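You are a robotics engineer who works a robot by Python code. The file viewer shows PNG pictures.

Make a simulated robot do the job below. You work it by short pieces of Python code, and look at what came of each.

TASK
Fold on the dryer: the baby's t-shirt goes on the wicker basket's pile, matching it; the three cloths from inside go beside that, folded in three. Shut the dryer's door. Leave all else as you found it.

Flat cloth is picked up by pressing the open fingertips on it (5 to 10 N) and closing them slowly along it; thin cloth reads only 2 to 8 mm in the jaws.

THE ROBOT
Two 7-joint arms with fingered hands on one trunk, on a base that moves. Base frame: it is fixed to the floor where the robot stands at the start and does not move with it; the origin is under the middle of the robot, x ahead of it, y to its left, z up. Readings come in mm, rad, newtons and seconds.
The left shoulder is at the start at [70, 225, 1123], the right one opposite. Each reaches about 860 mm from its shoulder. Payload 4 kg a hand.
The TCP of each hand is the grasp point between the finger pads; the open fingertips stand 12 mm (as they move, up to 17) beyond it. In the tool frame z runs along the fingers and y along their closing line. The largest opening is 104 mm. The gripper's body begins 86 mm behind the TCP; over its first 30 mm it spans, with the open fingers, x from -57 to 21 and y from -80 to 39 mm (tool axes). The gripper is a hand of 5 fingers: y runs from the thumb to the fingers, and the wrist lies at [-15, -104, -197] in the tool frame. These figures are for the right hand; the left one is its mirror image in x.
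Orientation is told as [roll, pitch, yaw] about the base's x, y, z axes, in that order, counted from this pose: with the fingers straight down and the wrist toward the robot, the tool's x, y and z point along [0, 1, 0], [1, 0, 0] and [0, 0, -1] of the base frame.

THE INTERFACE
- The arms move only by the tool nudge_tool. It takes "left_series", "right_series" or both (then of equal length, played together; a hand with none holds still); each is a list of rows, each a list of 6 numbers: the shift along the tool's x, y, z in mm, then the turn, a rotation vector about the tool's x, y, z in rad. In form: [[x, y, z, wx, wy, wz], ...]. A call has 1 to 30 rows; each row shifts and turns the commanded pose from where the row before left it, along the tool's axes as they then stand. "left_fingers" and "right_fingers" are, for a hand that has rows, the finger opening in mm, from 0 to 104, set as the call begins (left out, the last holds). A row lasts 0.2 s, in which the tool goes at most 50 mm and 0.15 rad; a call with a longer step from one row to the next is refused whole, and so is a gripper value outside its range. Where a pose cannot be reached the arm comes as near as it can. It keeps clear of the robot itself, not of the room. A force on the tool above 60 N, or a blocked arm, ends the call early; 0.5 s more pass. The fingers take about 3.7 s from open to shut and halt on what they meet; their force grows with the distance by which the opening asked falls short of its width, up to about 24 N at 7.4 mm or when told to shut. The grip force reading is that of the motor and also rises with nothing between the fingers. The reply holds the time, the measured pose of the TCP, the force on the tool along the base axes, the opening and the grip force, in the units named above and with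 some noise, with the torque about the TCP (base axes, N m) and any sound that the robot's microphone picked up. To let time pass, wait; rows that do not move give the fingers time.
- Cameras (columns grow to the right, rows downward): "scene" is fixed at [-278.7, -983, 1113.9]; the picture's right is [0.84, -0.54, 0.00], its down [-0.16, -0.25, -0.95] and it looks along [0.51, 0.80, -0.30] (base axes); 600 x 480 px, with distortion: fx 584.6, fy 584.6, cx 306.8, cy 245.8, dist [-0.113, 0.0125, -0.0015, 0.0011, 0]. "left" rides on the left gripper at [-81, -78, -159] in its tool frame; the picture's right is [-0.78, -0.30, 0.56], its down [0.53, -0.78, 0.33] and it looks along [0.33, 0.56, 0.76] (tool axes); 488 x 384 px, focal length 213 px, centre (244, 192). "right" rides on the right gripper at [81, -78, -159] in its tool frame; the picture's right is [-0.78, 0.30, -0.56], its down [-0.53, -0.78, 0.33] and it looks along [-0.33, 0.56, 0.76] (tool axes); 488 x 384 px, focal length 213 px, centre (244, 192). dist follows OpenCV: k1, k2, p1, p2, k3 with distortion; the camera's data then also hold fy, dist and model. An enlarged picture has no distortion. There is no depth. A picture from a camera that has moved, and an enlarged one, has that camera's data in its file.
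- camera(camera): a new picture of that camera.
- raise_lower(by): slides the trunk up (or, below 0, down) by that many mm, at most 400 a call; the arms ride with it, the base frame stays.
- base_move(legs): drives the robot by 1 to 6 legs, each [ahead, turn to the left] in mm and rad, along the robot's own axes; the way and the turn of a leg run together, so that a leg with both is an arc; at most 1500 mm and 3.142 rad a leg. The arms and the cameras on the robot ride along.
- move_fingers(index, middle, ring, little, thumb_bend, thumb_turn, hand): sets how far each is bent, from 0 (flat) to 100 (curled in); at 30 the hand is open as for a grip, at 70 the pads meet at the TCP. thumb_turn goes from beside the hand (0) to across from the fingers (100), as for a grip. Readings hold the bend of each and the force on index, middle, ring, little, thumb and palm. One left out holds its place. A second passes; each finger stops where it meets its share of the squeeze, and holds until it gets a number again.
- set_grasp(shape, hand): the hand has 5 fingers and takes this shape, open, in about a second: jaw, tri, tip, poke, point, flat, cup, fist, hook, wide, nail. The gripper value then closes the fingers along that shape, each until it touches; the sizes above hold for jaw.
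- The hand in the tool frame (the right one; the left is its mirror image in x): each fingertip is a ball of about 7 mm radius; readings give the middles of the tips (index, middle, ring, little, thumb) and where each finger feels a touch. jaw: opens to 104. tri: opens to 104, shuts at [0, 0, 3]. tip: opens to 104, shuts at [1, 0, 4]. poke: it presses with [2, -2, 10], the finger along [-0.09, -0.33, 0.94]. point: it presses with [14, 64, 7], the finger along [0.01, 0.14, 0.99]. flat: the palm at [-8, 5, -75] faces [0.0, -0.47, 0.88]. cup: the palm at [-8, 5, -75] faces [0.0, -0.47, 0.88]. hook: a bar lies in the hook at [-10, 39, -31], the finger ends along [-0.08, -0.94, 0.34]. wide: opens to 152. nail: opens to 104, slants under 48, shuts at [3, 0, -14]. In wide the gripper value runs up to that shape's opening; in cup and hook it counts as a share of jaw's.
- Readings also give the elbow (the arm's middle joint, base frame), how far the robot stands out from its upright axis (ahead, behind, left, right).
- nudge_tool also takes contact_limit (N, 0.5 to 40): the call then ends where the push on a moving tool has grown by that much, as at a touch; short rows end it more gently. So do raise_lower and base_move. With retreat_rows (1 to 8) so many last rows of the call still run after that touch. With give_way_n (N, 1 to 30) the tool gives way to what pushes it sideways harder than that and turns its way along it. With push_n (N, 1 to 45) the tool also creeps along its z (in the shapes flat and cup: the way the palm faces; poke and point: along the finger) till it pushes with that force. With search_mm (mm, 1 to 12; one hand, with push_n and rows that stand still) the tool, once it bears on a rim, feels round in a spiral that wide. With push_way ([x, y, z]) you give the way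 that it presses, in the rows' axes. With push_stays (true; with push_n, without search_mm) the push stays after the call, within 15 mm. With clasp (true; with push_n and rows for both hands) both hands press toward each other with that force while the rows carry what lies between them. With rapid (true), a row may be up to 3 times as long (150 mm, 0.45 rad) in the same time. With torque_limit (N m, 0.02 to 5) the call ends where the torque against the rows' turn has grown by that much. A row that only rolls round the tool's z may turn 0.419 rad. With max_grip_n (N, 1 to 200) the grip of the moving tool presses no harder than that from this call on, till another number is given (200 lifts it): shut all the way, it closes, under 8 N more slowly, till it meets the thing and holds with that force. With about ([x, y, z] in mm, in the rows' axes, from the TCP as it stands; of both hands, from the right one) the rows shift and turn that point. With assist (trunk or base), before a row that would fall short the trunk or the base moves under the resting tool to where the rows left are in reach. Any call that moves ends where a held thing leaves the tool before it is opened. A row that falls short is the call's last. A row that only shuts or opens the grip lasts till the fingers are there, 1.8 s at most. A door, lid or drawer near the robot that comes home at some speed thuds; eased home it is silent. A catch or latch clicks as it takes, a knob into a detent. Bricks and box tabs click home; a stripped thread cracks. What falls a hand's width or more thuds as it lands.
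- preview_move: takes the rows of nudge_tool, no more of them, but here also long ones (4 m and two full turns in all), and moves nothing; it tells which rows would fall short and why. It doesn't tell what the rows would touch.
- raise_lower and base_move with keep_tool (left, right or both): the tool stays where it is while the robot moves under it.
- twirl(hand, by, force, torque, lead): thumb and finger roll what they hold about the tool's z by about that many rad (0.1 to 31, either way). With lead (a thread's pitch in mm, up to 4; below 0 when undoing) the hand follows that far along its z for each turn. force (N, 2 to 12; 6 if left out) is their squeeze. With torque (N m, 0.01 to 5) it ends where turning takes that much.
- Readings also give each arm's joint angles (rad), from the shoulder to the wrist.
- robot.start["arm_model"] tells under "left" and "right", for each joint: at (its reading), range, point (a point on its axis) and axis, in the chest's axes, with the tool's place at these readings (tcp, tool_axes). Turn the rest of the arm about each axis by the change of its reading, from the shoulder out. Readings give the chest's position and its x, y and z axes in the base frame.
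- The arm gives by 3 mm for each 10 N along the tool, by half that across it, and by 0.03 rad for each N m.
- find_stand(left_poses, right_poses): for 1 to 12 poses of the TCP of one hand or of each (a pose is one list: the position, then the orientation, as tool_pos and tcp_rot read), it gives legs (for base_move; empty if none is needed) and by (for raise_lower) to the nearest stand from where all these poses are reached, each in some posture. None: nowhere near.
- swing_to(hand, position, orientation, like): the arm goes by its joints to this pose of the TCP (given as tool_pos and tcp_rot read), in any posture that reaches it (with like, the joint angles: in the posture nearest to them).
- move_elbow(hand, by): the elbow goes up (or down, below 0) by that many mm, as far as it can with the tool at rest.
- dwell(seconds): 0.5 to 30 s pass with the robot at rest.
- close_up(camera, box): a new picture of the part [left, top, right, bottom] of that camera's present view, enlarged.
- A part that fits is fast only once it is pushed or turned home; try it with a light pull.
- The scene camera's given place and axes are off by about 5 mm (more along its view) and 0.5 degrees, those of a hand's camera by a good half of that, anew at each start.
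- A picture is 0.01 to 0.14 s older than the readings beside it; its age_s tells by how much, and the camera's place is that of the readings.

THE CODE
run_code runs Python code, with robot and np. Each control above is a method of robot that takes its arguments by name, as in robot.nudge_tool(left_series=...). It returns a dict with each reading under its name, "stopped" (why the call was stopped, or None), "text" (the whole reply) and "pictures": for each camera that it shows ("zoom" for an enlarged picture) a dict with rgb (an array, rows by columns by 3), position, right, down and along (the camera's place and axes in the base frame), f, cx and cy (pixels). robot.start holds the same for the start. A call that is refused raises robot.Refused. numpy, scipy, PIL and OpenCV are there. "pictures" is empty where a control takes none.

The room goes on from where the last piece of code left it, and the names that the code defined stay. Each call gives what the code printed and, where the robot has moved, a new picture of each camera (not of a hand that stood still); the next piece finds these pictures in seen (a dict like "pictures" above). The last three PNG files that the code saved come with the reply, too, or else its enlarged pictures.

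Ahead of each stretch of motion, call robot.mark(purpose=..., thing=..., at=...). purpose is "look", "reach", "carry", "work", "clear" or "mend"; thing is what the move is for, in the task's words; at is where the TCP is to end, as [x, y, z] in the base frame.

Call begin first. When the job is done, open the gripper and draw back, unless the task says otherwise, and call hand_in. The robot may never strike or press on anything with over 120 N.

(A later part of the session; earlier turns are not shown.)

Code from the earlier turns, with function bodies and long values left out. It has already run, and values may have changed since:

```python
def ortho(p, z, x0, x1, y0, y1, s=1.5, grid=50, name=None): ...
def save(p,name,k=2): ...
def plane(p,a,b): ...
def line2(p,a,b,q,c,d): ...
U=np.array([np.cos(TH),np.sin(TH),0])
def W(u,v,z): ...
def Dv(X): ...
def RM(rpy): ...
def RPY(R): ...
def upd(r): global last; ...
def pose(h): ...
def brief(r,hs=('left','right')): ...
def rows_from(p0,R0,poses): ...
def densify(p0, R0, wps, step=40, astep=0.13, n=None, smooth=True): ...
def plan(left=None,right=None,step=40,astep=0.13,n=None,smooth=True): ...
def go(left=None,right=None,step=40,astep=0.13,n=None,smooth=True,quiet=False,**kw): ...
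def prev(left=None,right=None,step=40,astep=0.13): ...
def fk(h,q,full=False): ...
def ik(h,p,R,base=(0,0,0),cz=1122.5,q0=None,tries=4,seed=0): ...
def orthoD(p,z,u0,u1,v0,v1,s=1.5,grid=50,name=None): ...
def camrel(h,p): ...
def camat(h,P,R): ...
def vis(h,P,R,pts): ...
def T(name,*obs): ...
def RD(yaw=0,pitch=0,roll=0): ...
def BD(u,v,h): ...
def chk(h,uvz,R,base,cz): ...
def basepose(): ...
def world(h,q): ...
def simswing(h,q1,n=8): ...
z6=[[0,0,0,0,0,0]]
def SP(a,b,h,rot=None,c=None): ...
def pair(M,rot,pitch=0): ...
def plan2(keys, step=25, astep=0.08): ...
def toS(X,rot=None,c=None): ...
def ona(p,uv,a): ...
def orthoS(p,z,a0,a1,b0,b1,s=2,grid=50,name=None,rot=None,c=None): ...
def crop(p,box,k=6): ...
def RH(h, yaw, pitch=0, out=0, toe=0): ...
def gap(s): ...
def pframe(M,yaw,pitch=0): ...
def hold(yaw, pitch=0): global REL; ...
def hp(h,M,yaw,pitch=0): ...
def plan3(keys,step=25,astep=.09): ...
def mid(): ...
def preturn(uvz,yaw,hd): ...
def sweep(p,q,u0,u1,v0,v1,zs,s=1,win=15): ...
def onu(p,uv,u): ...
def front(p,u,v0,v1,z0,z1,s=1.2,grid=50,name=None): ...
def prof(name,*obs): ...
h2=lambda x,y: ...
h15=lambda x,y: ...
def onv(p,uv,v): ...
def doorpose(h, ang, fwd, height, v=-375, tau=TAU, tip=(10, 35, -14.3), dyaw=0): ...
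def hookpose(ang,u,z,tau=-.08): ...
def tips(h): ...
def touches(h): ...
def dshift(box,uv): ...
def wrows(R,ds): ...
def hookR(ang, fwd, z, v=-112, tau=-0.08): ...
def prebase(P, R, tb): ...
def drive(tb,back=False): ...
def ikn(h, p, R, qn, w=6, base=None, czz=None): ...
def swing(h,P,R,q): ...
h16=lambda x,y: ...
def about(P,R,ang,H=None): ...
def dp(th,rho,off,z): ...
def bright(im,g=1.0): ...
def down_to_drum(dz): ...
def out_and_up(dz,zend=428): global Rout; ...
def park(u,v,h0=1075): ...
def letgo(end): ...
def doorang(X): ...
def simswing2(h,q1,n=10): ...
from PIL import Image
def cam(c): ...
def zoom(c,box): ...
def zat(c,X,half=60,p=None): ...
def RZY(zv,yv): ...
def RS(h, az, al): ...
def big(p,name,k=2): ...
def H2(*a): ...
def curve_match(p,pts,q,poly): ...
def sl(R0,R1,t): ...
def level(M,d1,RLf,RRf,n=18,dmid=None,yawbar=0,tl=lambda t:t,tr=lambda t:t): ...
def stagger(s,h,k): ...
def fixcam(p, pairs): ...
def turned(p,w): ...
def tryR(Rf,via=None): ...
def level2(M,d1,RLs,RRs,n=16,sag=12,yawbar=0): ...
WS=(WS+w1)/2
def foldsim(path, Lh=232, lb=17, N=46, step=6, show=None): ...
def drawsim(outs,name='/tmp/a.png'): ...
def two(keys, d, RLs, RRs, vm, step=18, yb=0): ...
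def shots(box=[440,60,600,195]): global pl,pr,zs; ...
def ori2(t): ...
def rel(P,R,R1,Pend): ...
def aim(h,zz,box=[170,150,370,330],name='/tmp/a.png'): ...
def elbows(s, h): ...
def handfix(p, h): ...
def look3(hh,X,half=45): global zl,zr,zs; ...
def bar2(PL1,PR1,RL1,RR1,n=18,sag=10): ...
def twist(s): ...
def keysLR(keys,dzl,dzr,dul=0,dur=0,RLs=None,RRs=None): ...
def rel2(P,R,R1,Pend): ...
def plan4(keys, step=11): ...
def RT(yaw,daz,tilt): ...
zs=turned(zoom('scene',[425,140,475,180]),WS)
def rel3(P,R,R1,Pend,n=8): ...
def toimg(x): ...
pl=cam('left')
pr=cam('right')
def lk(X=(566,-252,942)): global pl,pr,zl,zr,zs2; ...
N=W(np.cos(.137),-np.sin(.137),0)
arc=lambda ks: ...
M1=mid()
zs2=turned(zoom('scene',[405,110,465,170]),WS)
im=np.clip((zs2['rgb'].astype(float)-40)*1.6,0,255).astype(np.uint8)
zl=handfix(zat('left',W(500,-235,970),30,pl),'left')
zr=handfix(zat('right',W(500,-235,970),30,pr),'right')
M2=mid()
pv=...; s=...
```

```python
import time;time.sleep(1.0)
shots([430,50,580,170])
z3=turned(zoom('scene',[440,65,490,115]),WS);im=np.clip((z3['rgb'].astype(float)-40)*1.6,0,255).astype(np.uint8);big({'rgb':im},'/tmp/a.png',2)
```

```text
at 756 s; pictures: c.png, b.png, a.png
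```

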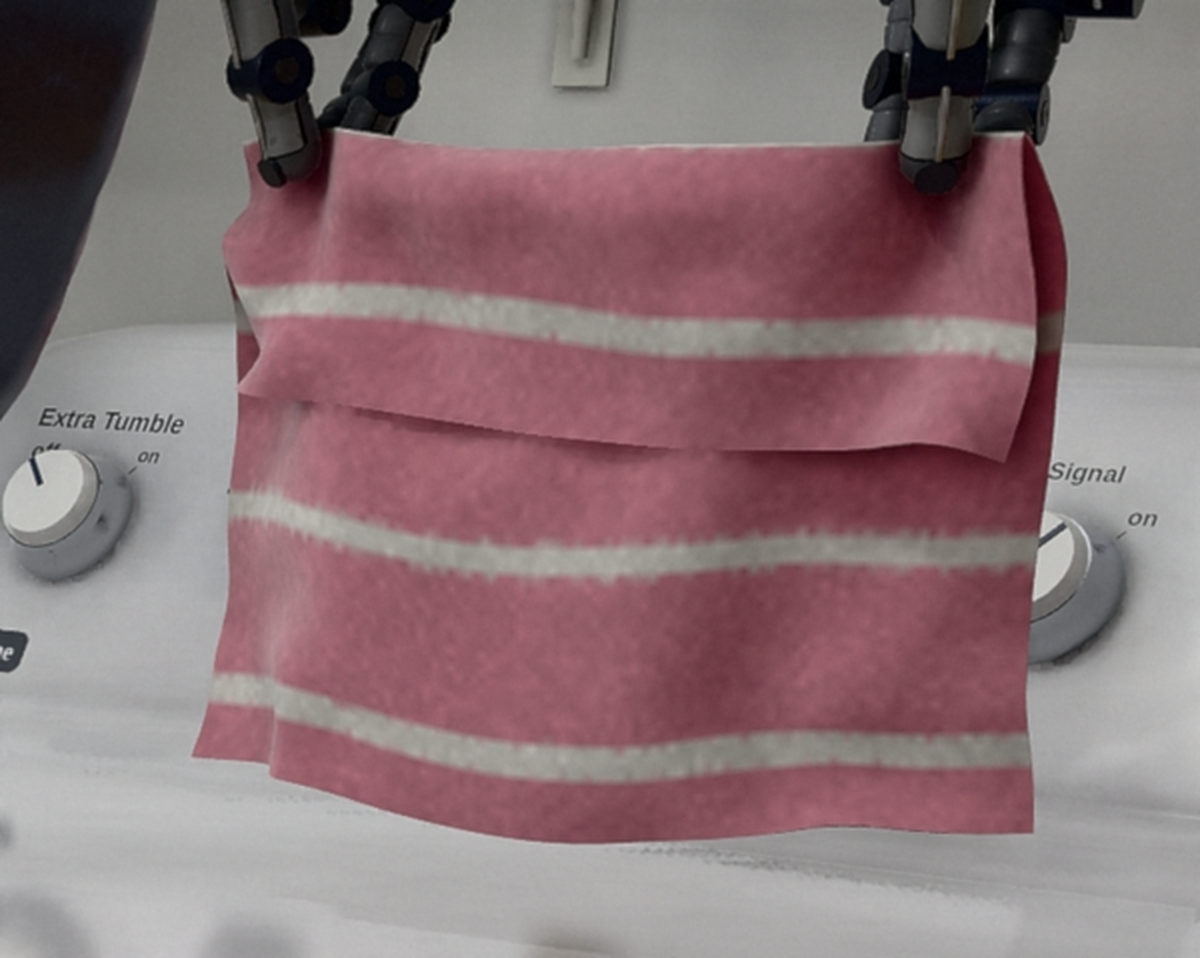

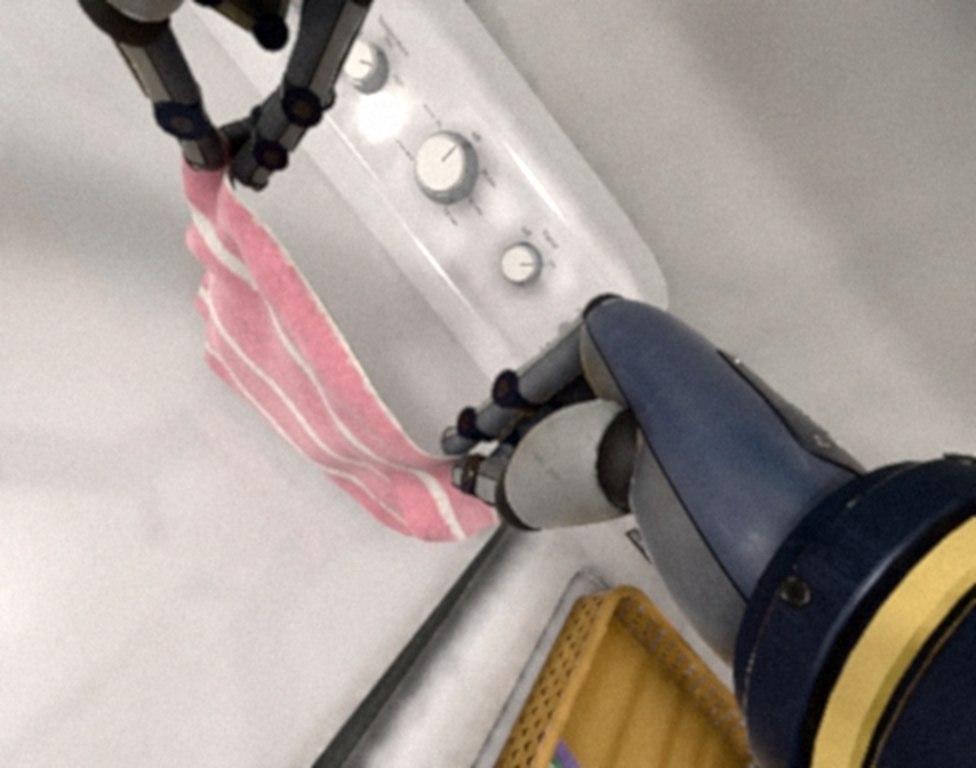

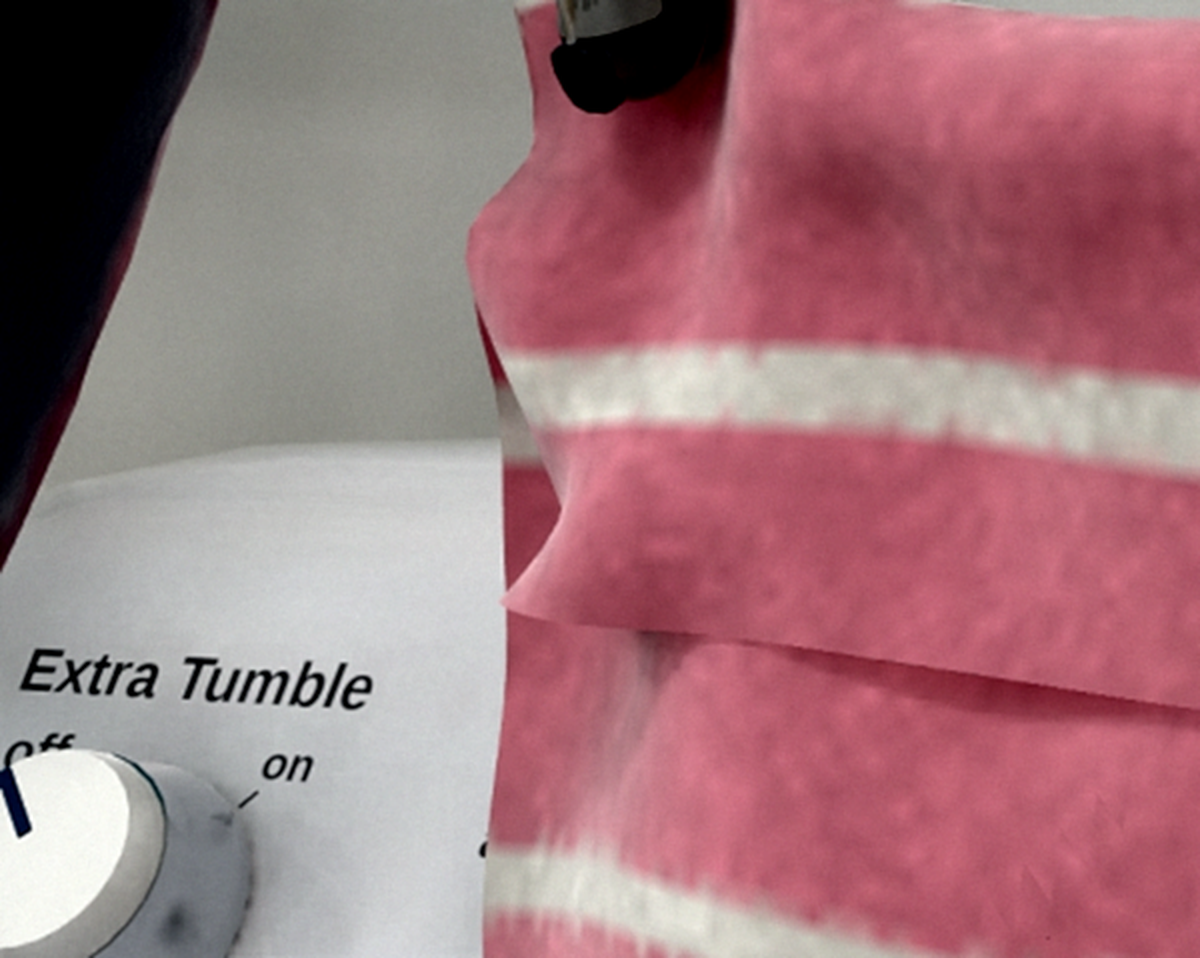

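```python
for nm,px,u in[('bot L',(193,756),608),('bot mid',(600,843),606),('bot R',(1033,832),600),('top L',(238,392),595),('top mid',(680,448),600),('top R',(1005,461),592),('apex',(680,145),608)]:
    print(nm,np.round(Dv(onu(zs,H2(*px),u))) if np.ndim(onu(zs,H2(*px),u)) else None, np.round(onu(zs,H2(*px),u)))
print(Dv(pose('left')[0]),Dv(pose('right')[0]))
```

```text
bot L [ 608. -246.  969.] [ 643. -129.  969.]
bot mid [ 606. -368.  958.] [ 664. -249.  958.]
bot R [ 600. -480.  972.] [ 679. -360.  972.]
top L [ 595. -259. 1066.] [ 633. -144. 1066.]
top mid [ 600. -382. 1057.] [ 660. -263. 1057.]
top R [ 592. -465. 1057.] [ 668. -347. 1057.]
apex [ 608. -369. 1128.] [ 666. -250. 1128.]
[ 611.623 -260.55  1135.   ] [ 601.653 -431.579 1135.9  ]
at 756 s; pictures: none, as the robot has not moved
```

```python
vm=-344
K=[(mid(),-.03)]+[(W(u,vm,z),0) for u,z in[(620,1120),(620,1105),(608,1090),(590,1070),(568,1045),(548,1020),(543,1010)]]
s=plan3(K,step=13)
pv=robot.preview_move(**s)['text'];print(len(s['left_series']),pv[:40])
if pv.startswith('every'):
    robot.mark(purpose='work',thing='pink cloth (fold in three)',at=list(map(float,W(543,vm-85,1010))))
    r=upd(robot.nudge_tool(**s));brief(r)
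    shots([415,80,575,208])
    A=toimg(orthoD(pl,925,490,690,-510,-190,s=3,grid=20));B=toimg(orthoD(pr,925,490,690,-510,-190,s=3,grid=20))
    im=Image.new('RGB',(A.width,A.height*2));im.paste(A,(0,0));im.paste(B,(0,A.height));im.save('/tmp/a.png')
```

```text
13 every row is in reach
left fingertips at
t 759.7 stopped None
left [ 594.  -150.3 1002.2] D [ 555.7 -258.1 1002.2] [-0.061  0.007 -0.115] F [0.5, -0.7, 3.6] open 0.0 grip 13.9 ff [0.0, 0.0, 0.0, 0.0, 0.0, 0.0] elb [269.0, 101.0, 1218.0]
right [ 620.6 -317.5 1004.2] D [ 550.8 -427.3 1004.2] [0.059 0.009 0.585] F [0.7, -2.1, 1.2] open 0.0 grip 13.7 ff [0.0, 0.0, 0.0, 0.0, 0.1, 0.1] elb [523.0, -686.0, 1311.0]
at 760 s; pictures: scene, right, left, c.png, b.png, a.png
```

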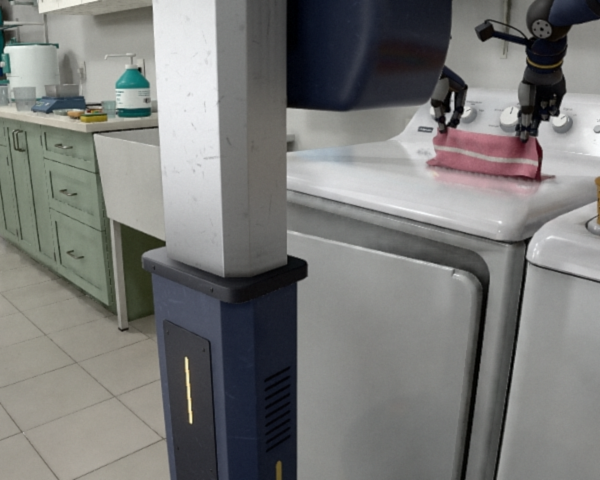

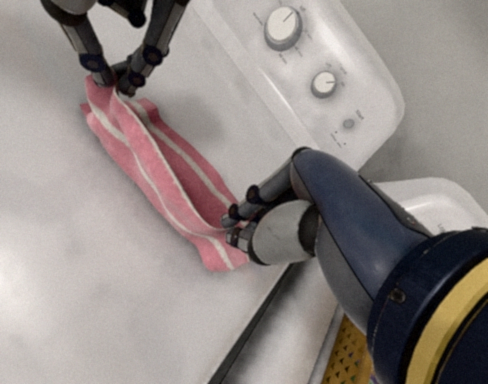

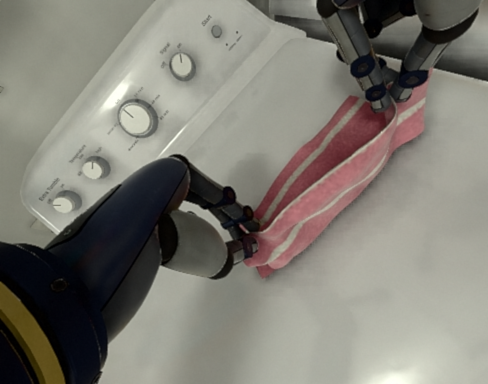

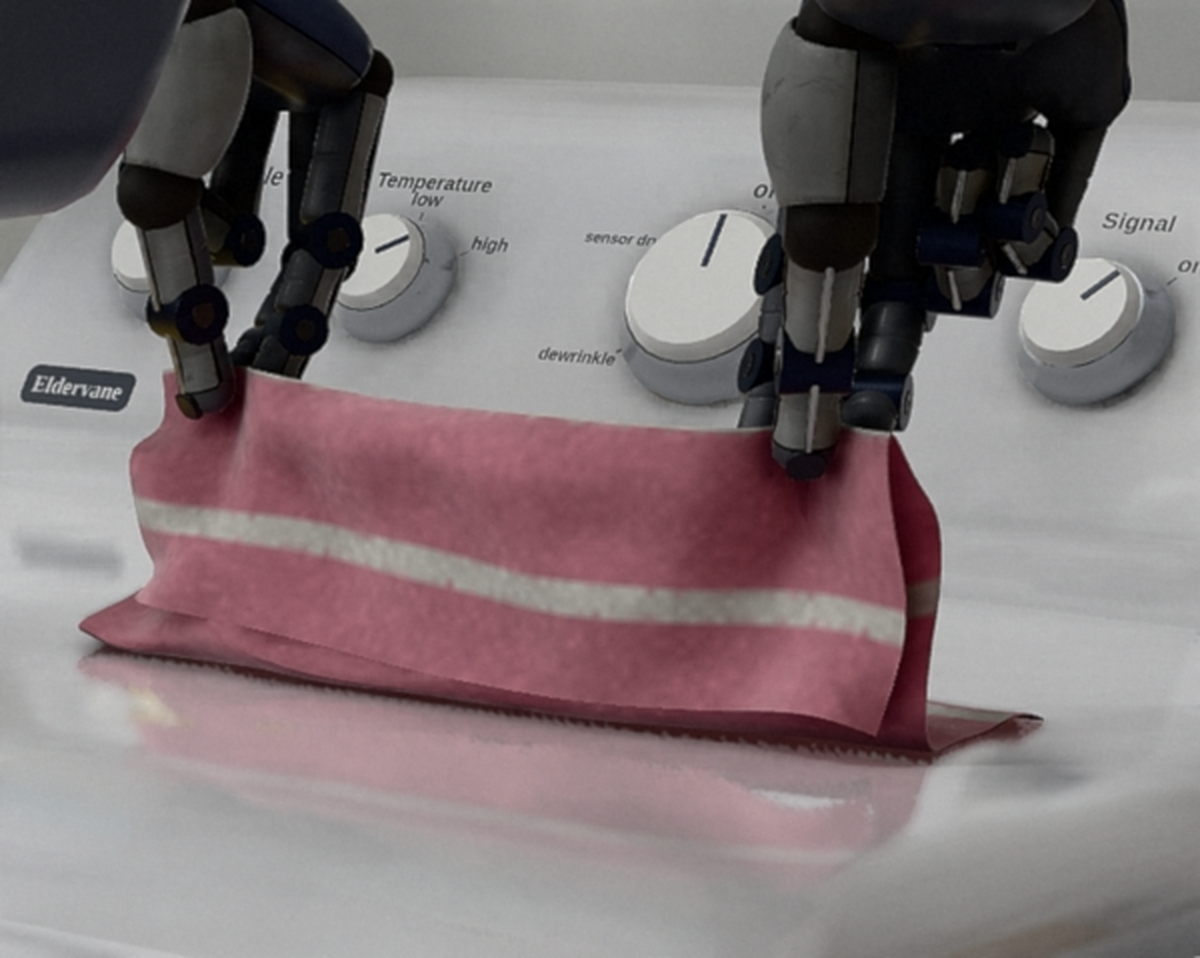

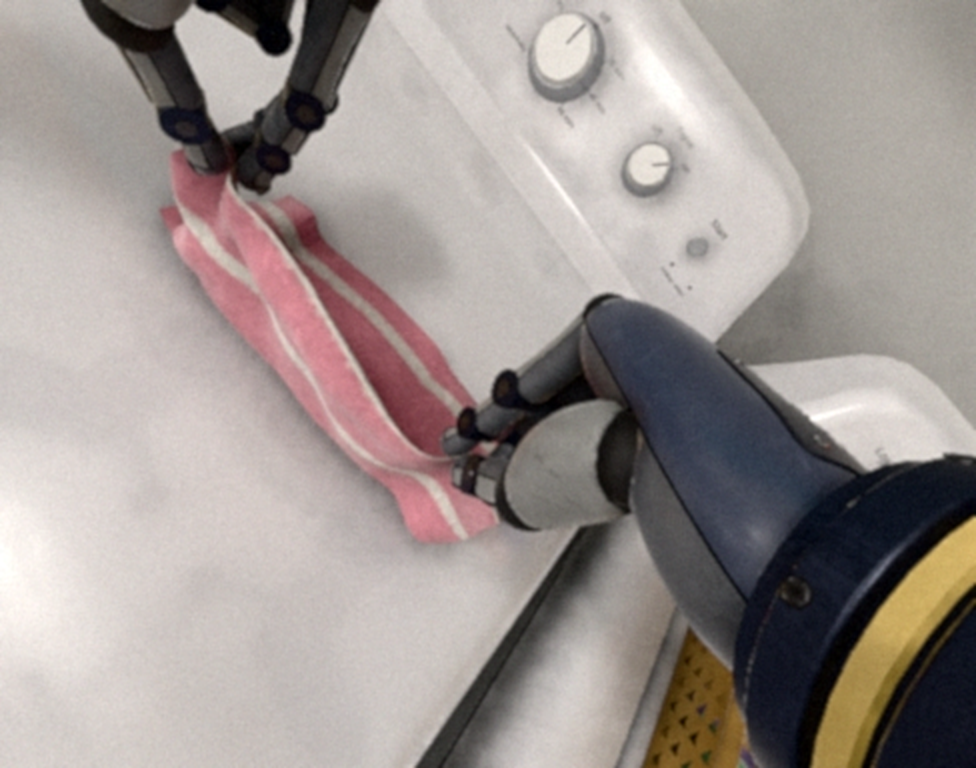

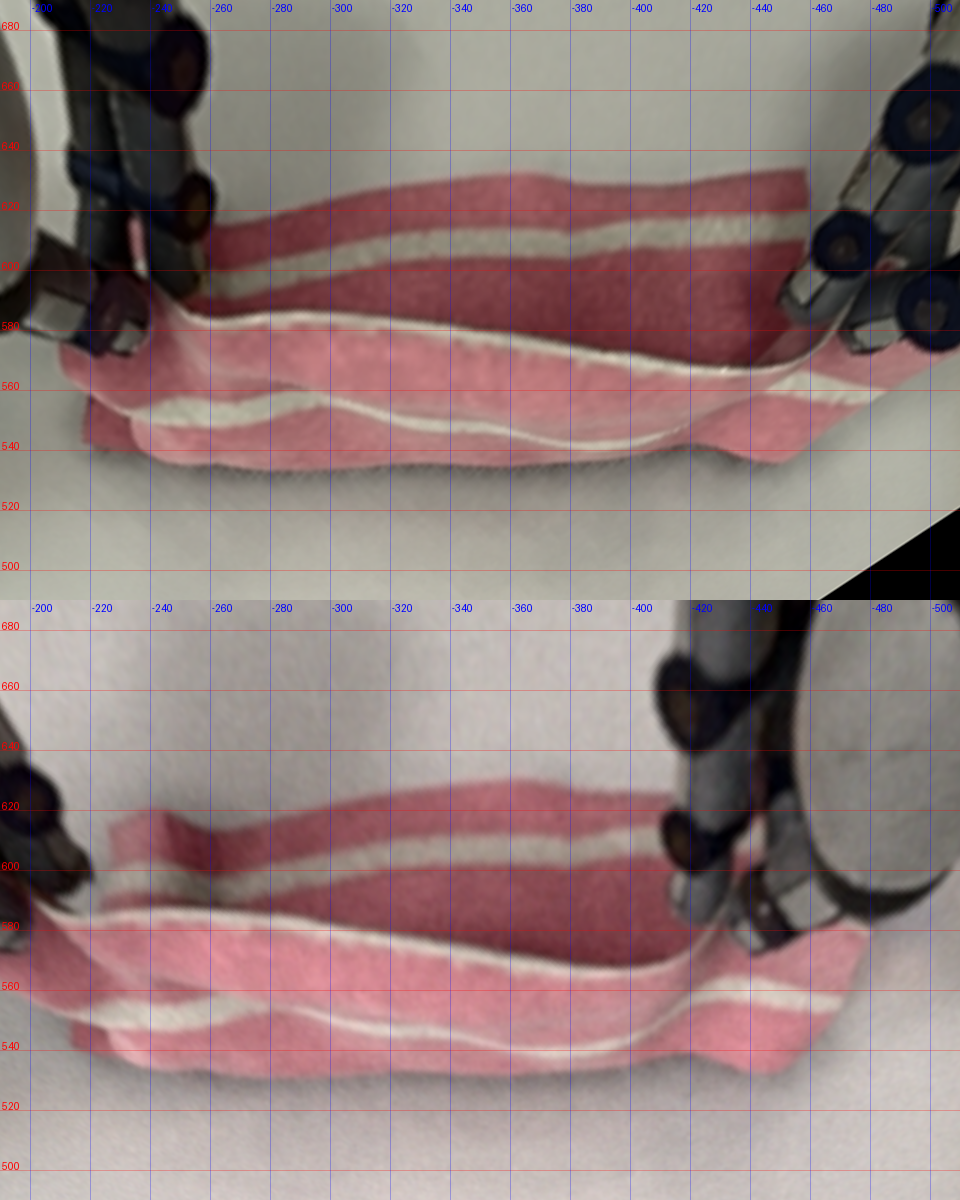

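```python
vm=-342
K=[(mid(),0,0),(W(566,vm,995),.02,.05),(W(584,vm,981),.05,.13),(W(601,vm,962),.07,.22),(W(611,vm,947),.08,.3)]
s=plan3(K,step=10)
pv=robot.preview_move(**s)['text'];print(len(s['left_series']),pv[:40],gap(s).min())
if pv.startswith('every'):
    robot.mark(purpose='work',thing='pink cloth (fold in three)',at=list(map(float,W(618,vm-85,947))))
    r=upd(robot.nudge_tool(**s));brief(r)
    def both(z=927,box=[420,95,580,205],u0=490,u1=690):
        shots(box)
        A=toimg(orthoD(pl,z,u0,u1,-510,-190,s=3,grid=20));B=toimg(orthoD(pr,z,u0,u1,-510,-190,s=3,grid=20))
        im=Image.new('RGB',(A.width,A.height*2));im.paste(A,(0,0));im.paste(B,(0,A.height));im.save('/tmp/a.png')
    both()
```

```text
9 every row is in reach
left fingertips at 23.0
t 762.1 stopped None
left [ 643.1 -139.2  946.2] D [ 606.  -256.3  946.2] [-0.143  0.283 -0.044] F [-0.7, 2.0, 0.6] open 0.0 grip 13.8 ff [0.0, 0.0, 0.0, 0.0, 0.0, 0.0] elb [325.0, 48.0, 1200.0]
right [ 684.6 -305.9  948.5] D [ 615.8 -427.8  948.5] [0.161 0.272 0.682] F [-1.1, -1.8, 1.8] open 0.0 grip 13.9 ff [0.0, 0.0, 0.0, 0.0, 0.0, 0.0] elb [537.0, -631.0, 1265.0]
at 762 s; pictures: scene, right, left, c.png, b.png, a.png
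```

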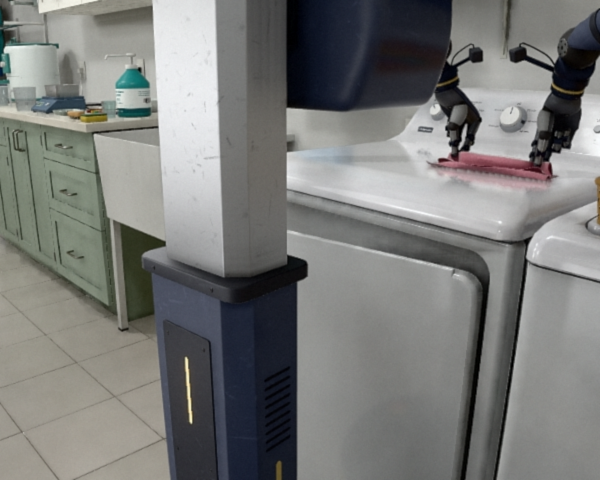

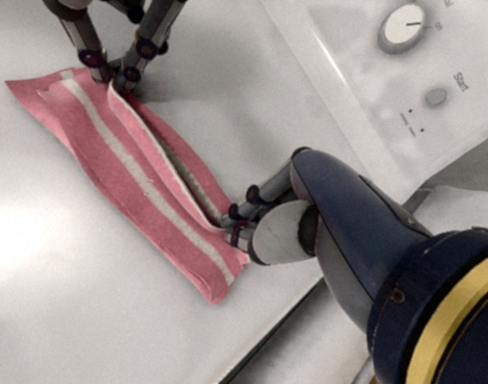

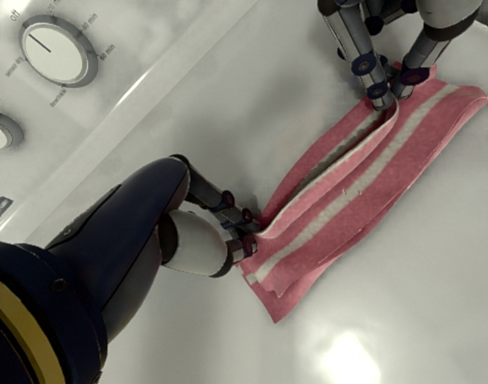

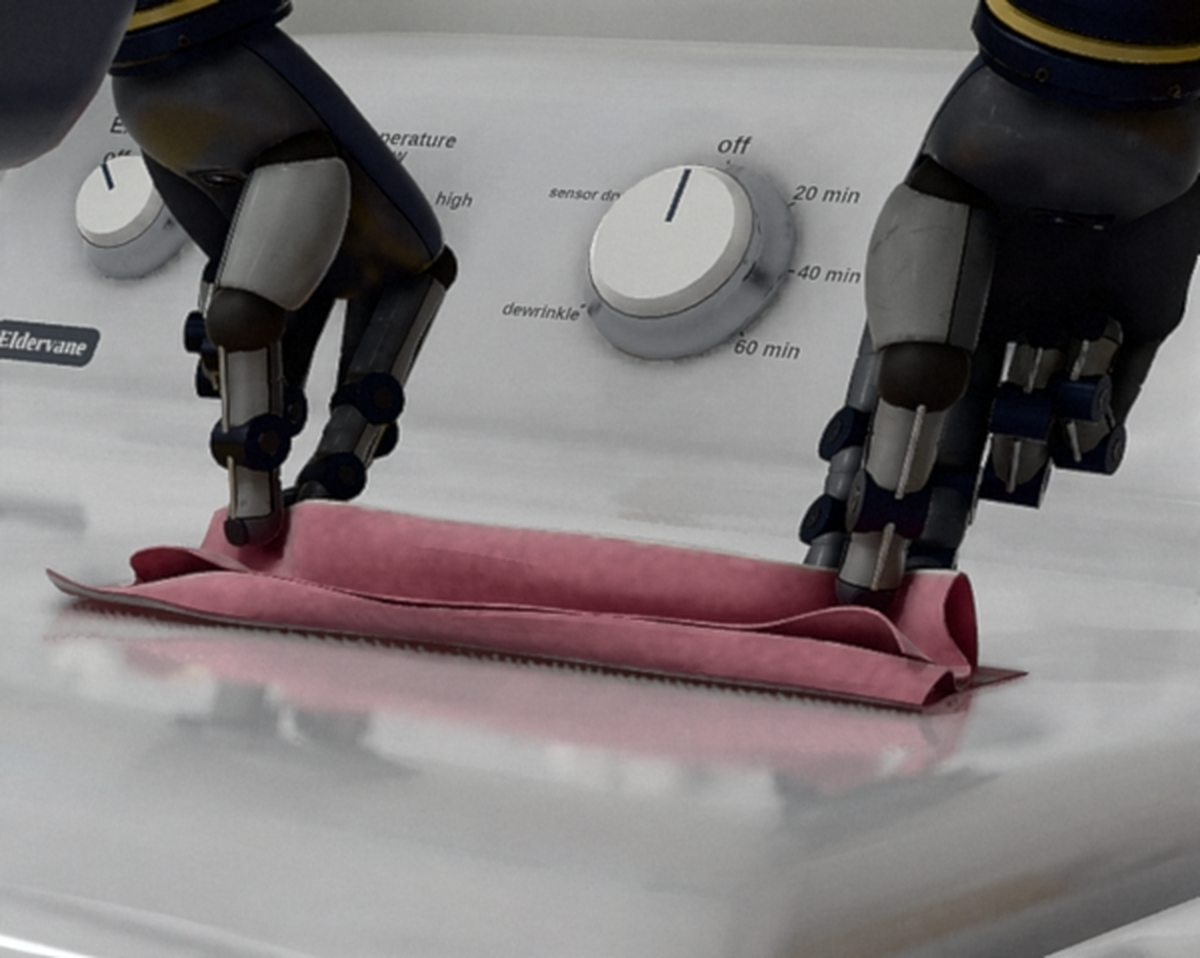

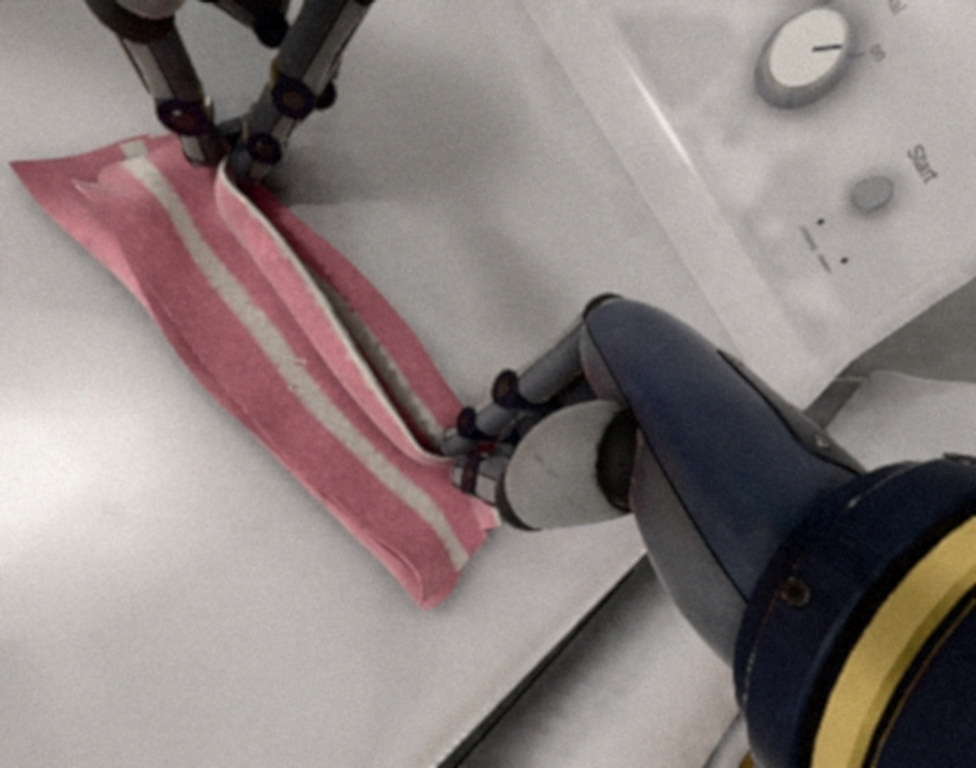

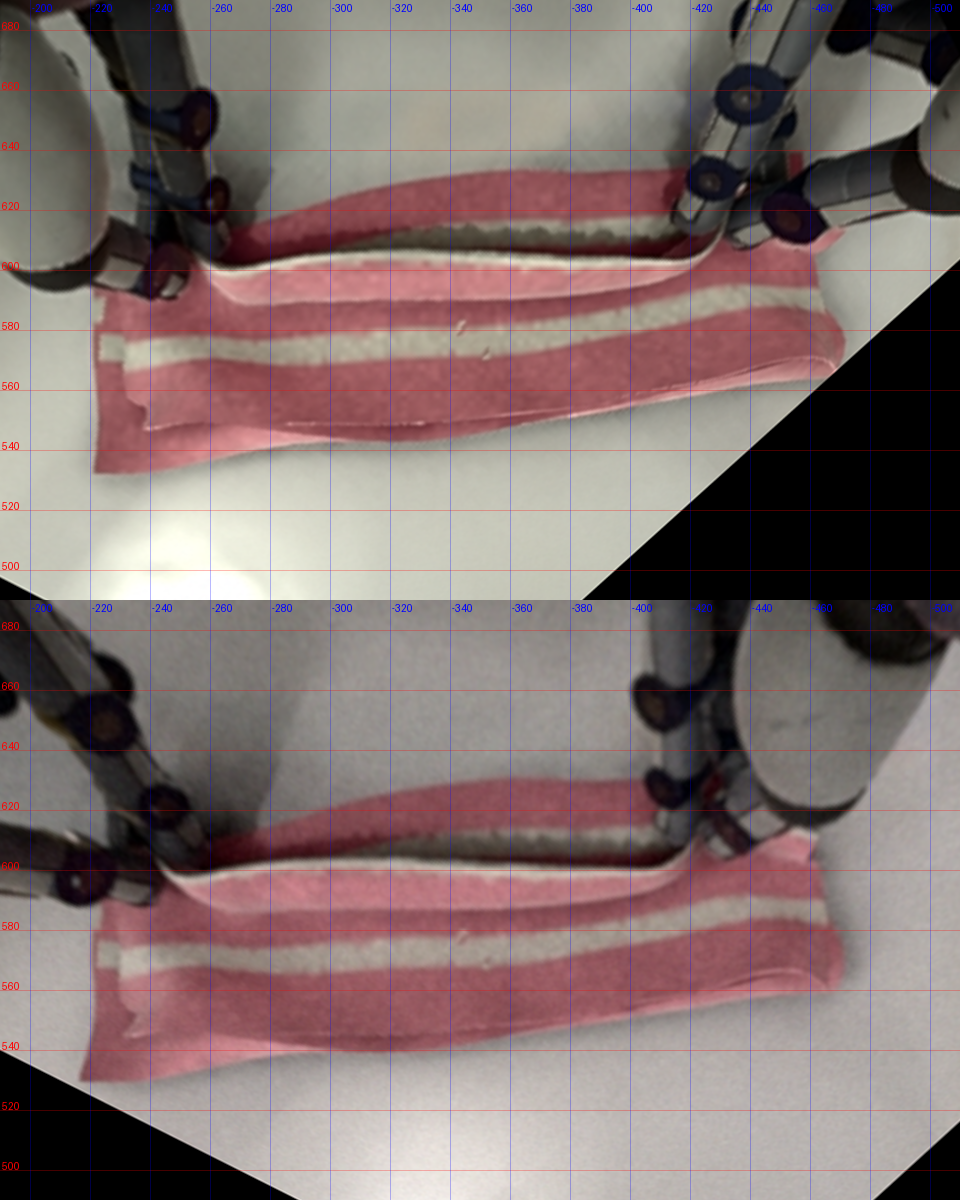

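```python
s=plan3([(mid(),.08,.3),(W(616,vm,945),.09,.38),(W(621,vm,944),.1,.45)],step=4,astep=.06)
pv=robot.preview_move(**s)['text'];print(len(s['left_series']),pv[:40],gap(s).min())
if pv.startswith('every'):
    robot.mark(purpose='work',thing='pink cloth (fold in three)',at=list(map(float,W(628,vm-85,944))))
    r=upd(robot.nudge_tool(**s))
    RLc2=RH('left',.1,0,.05,.35);RRc2=RH('right',.1,0,.05,.35)
    def rel4(P,R,R1,Pend,n=5):
        ps=[(P+W(0,0,1),R),(P+W(1,0,3),R),(P+W(2,0,6),R),(P+W(3,0,12),R),(P+W(3,0,21),R),(P+W(1,0,33),sl(R,R1,.1))]
        Q=ps[-1][0]
        for t in np.arange(1,n+1)/n: ps.append((Q+(Pend-Q)*t+W(0,0,8*np.sin(np.pi*t)),sl(R,R1,.1+.9*t)))
        return rows_from(P,R,ps)
    s=dict(left_series=rel4(*pose('left'),RLc2,W(548,-258,992)),right_series=rel4(*pose('right'),RRc2,W(564,-430,992)))
    pv=robot.preview_move(**s)['text'];print(pv[:40],gap(s).min())
    if pv.startswith('every') and gap(s).min()>10:
        robot.mark(purpose='clear',thing='pink cloth',at=list(map(float,W(564,-430,992))))
        r=upd(robot.nudge_tool(**s,left_fingers=42,right_fingers=42));brief(r)
    both()
```

```text
4 every row is in reach
left fingertips at 23.0
every row is in reach
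left fingertips at 23.0
t 766.9 stopped None
left [ 586.1 -151.4  992.1] D [ 547.7 -257.7  992.1] [-0.051 -0.002 -0.066] F [-1.7, 2.1, 0.3] open 41.9 grip 0.1 ff [0.0, 0.0, 0.0, 0.0, 0.1, 0.1] elb [267.0, 102.0, 1218.0]
right [ 633.7 -317.5  991.7] D [ 563.6 -429.8  991.7] [0.049 0.    0.633] F [0.3, -1.8, 2.2] open 42.9 grip 0.1 ff [0.1, 0.0, 0.1, 0.0, 0.0, 0.1] elb [524.0, -681.0, 1313.0]
at 767 s; pictures: scene, right, left, c.png, b.png, a.png
```

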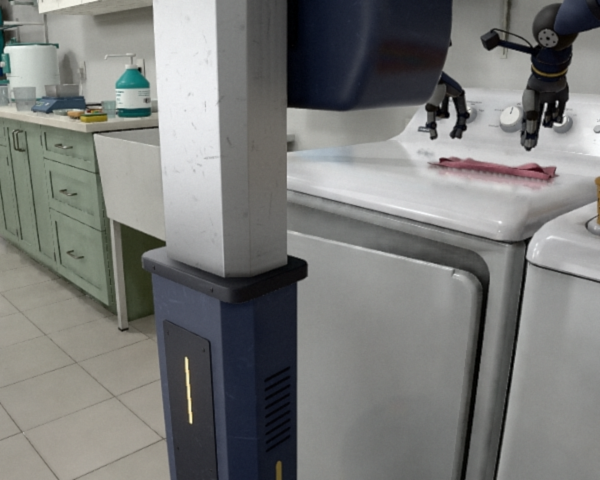

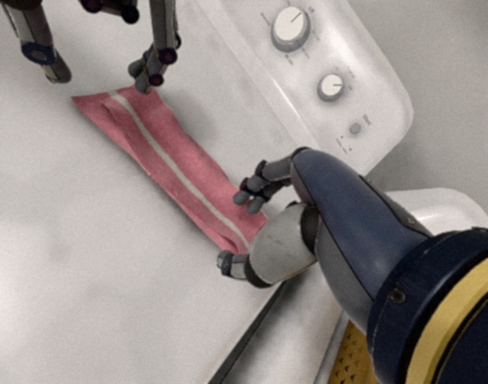

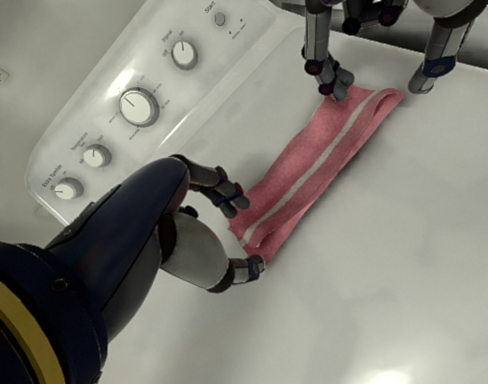

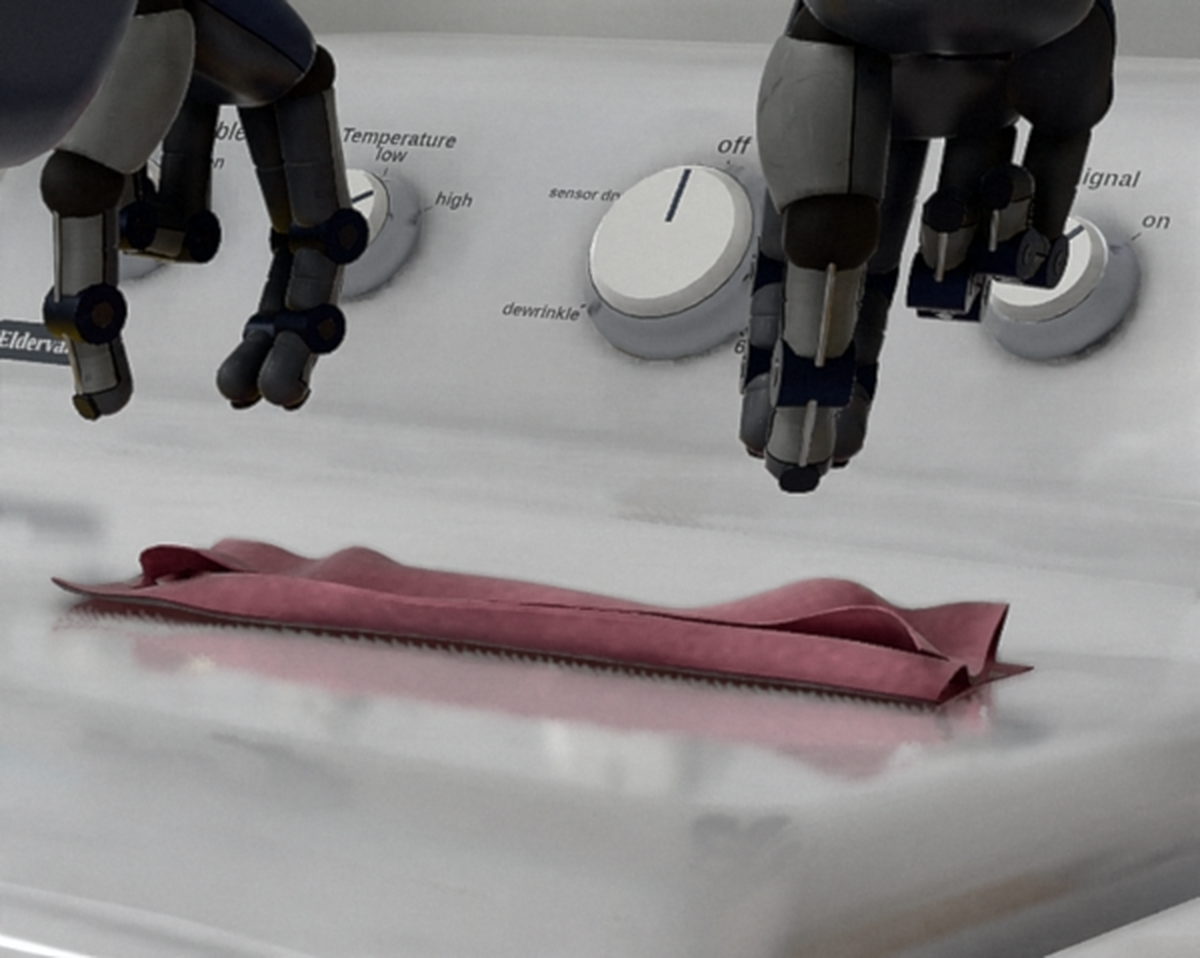

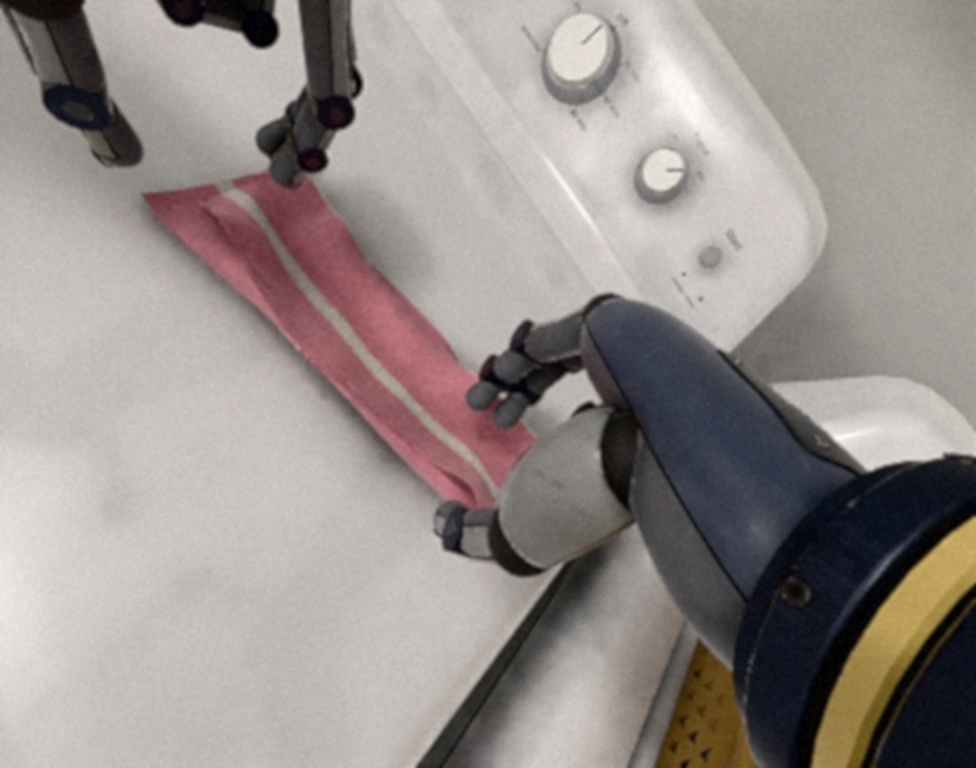

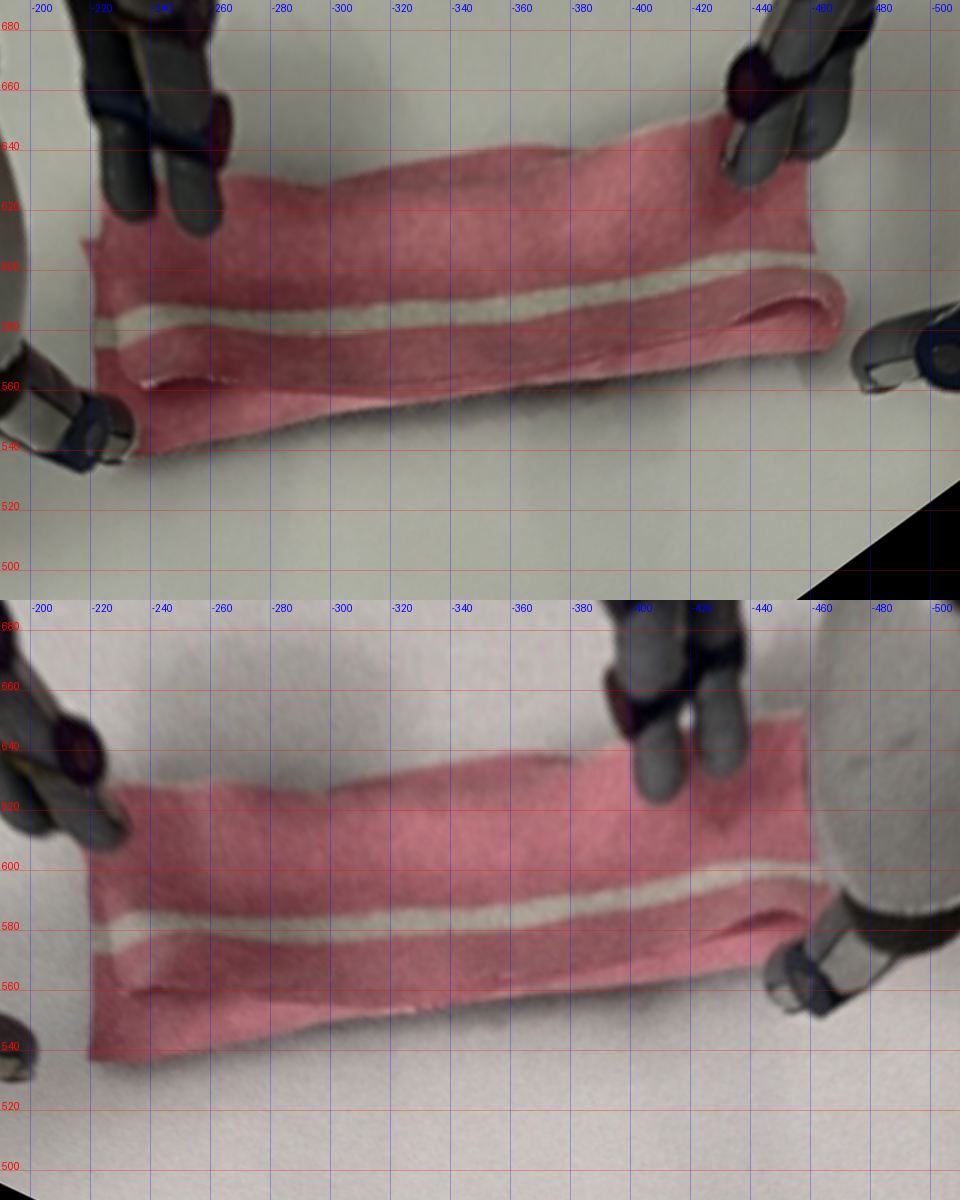

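```python
L=[(W(552,-260,970),RLc2),(W(553,-261,948),RLc2)];Rr=[(W(570,-430,970),RRc2),(W(573,-430,948),RRc2)]
s=plan(L,Rr,step=12)
pv=robot.preview_move(**s)['text'];print(len(s['left_series']),gap(s),pv[:60])
if pv.startswith('every') and gap(s).min()>10:
    robot.mark(purpose='reach',thing='pink cloth',at=list(map(float,W(573,-430,937))))
    r=upd(robot.nudge_tool(**s))
    rows=[[0,0,2.5,0,0,0]]*3+z6*5
    r=upd(robot.nudge_tool(left_series=rows,right_series=rows,push_n=8));brief(r)
    shots([420,95,580,205]);print(tips('left')[[0,1,4]],tips('right')[[0,1,4]])
```

```text
4 [22. 22. 21. 21.] every row is in reach
left fingertips at the last pose, as n
t 770.1 stopped None
left [ 591.2 -154.4  937.1] D [ 552.2 -261.6  937.1] [-0.049 -0.009 -0.066] F [0.2, 1.6, 6.7] open 41.9 grip 0.0 ff [0.1, 0.1, 0.1, 0.0, 0.0, 0.1] elb [273.0, 93.0, 1191.0]
right [ 642.9 -314.8  938.1] D [ 573.2 -428.8  938.1] [ 0.047 -0.01   0.634] F [-0.2, -2.7, 8.9] open 42.1 grip 0.0 ff [0.1, 0.1, 0.0, 0.0, 0.0, 0.1] elb [531.0, -669.0, 1277.0]
[[ 577.1 -276.3  933.3]
 [ 580.4 -260.2  933.6]
 [ 524.5 -254.5  933.9]] [[ 594.5 -408.3  935.6]
 [ 601.5 -425.1  933.7]
 [ 547.2 -441.2  934.7]]
at 770 s; pictures: scene, right, left, c.png, a.png, b.png
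```

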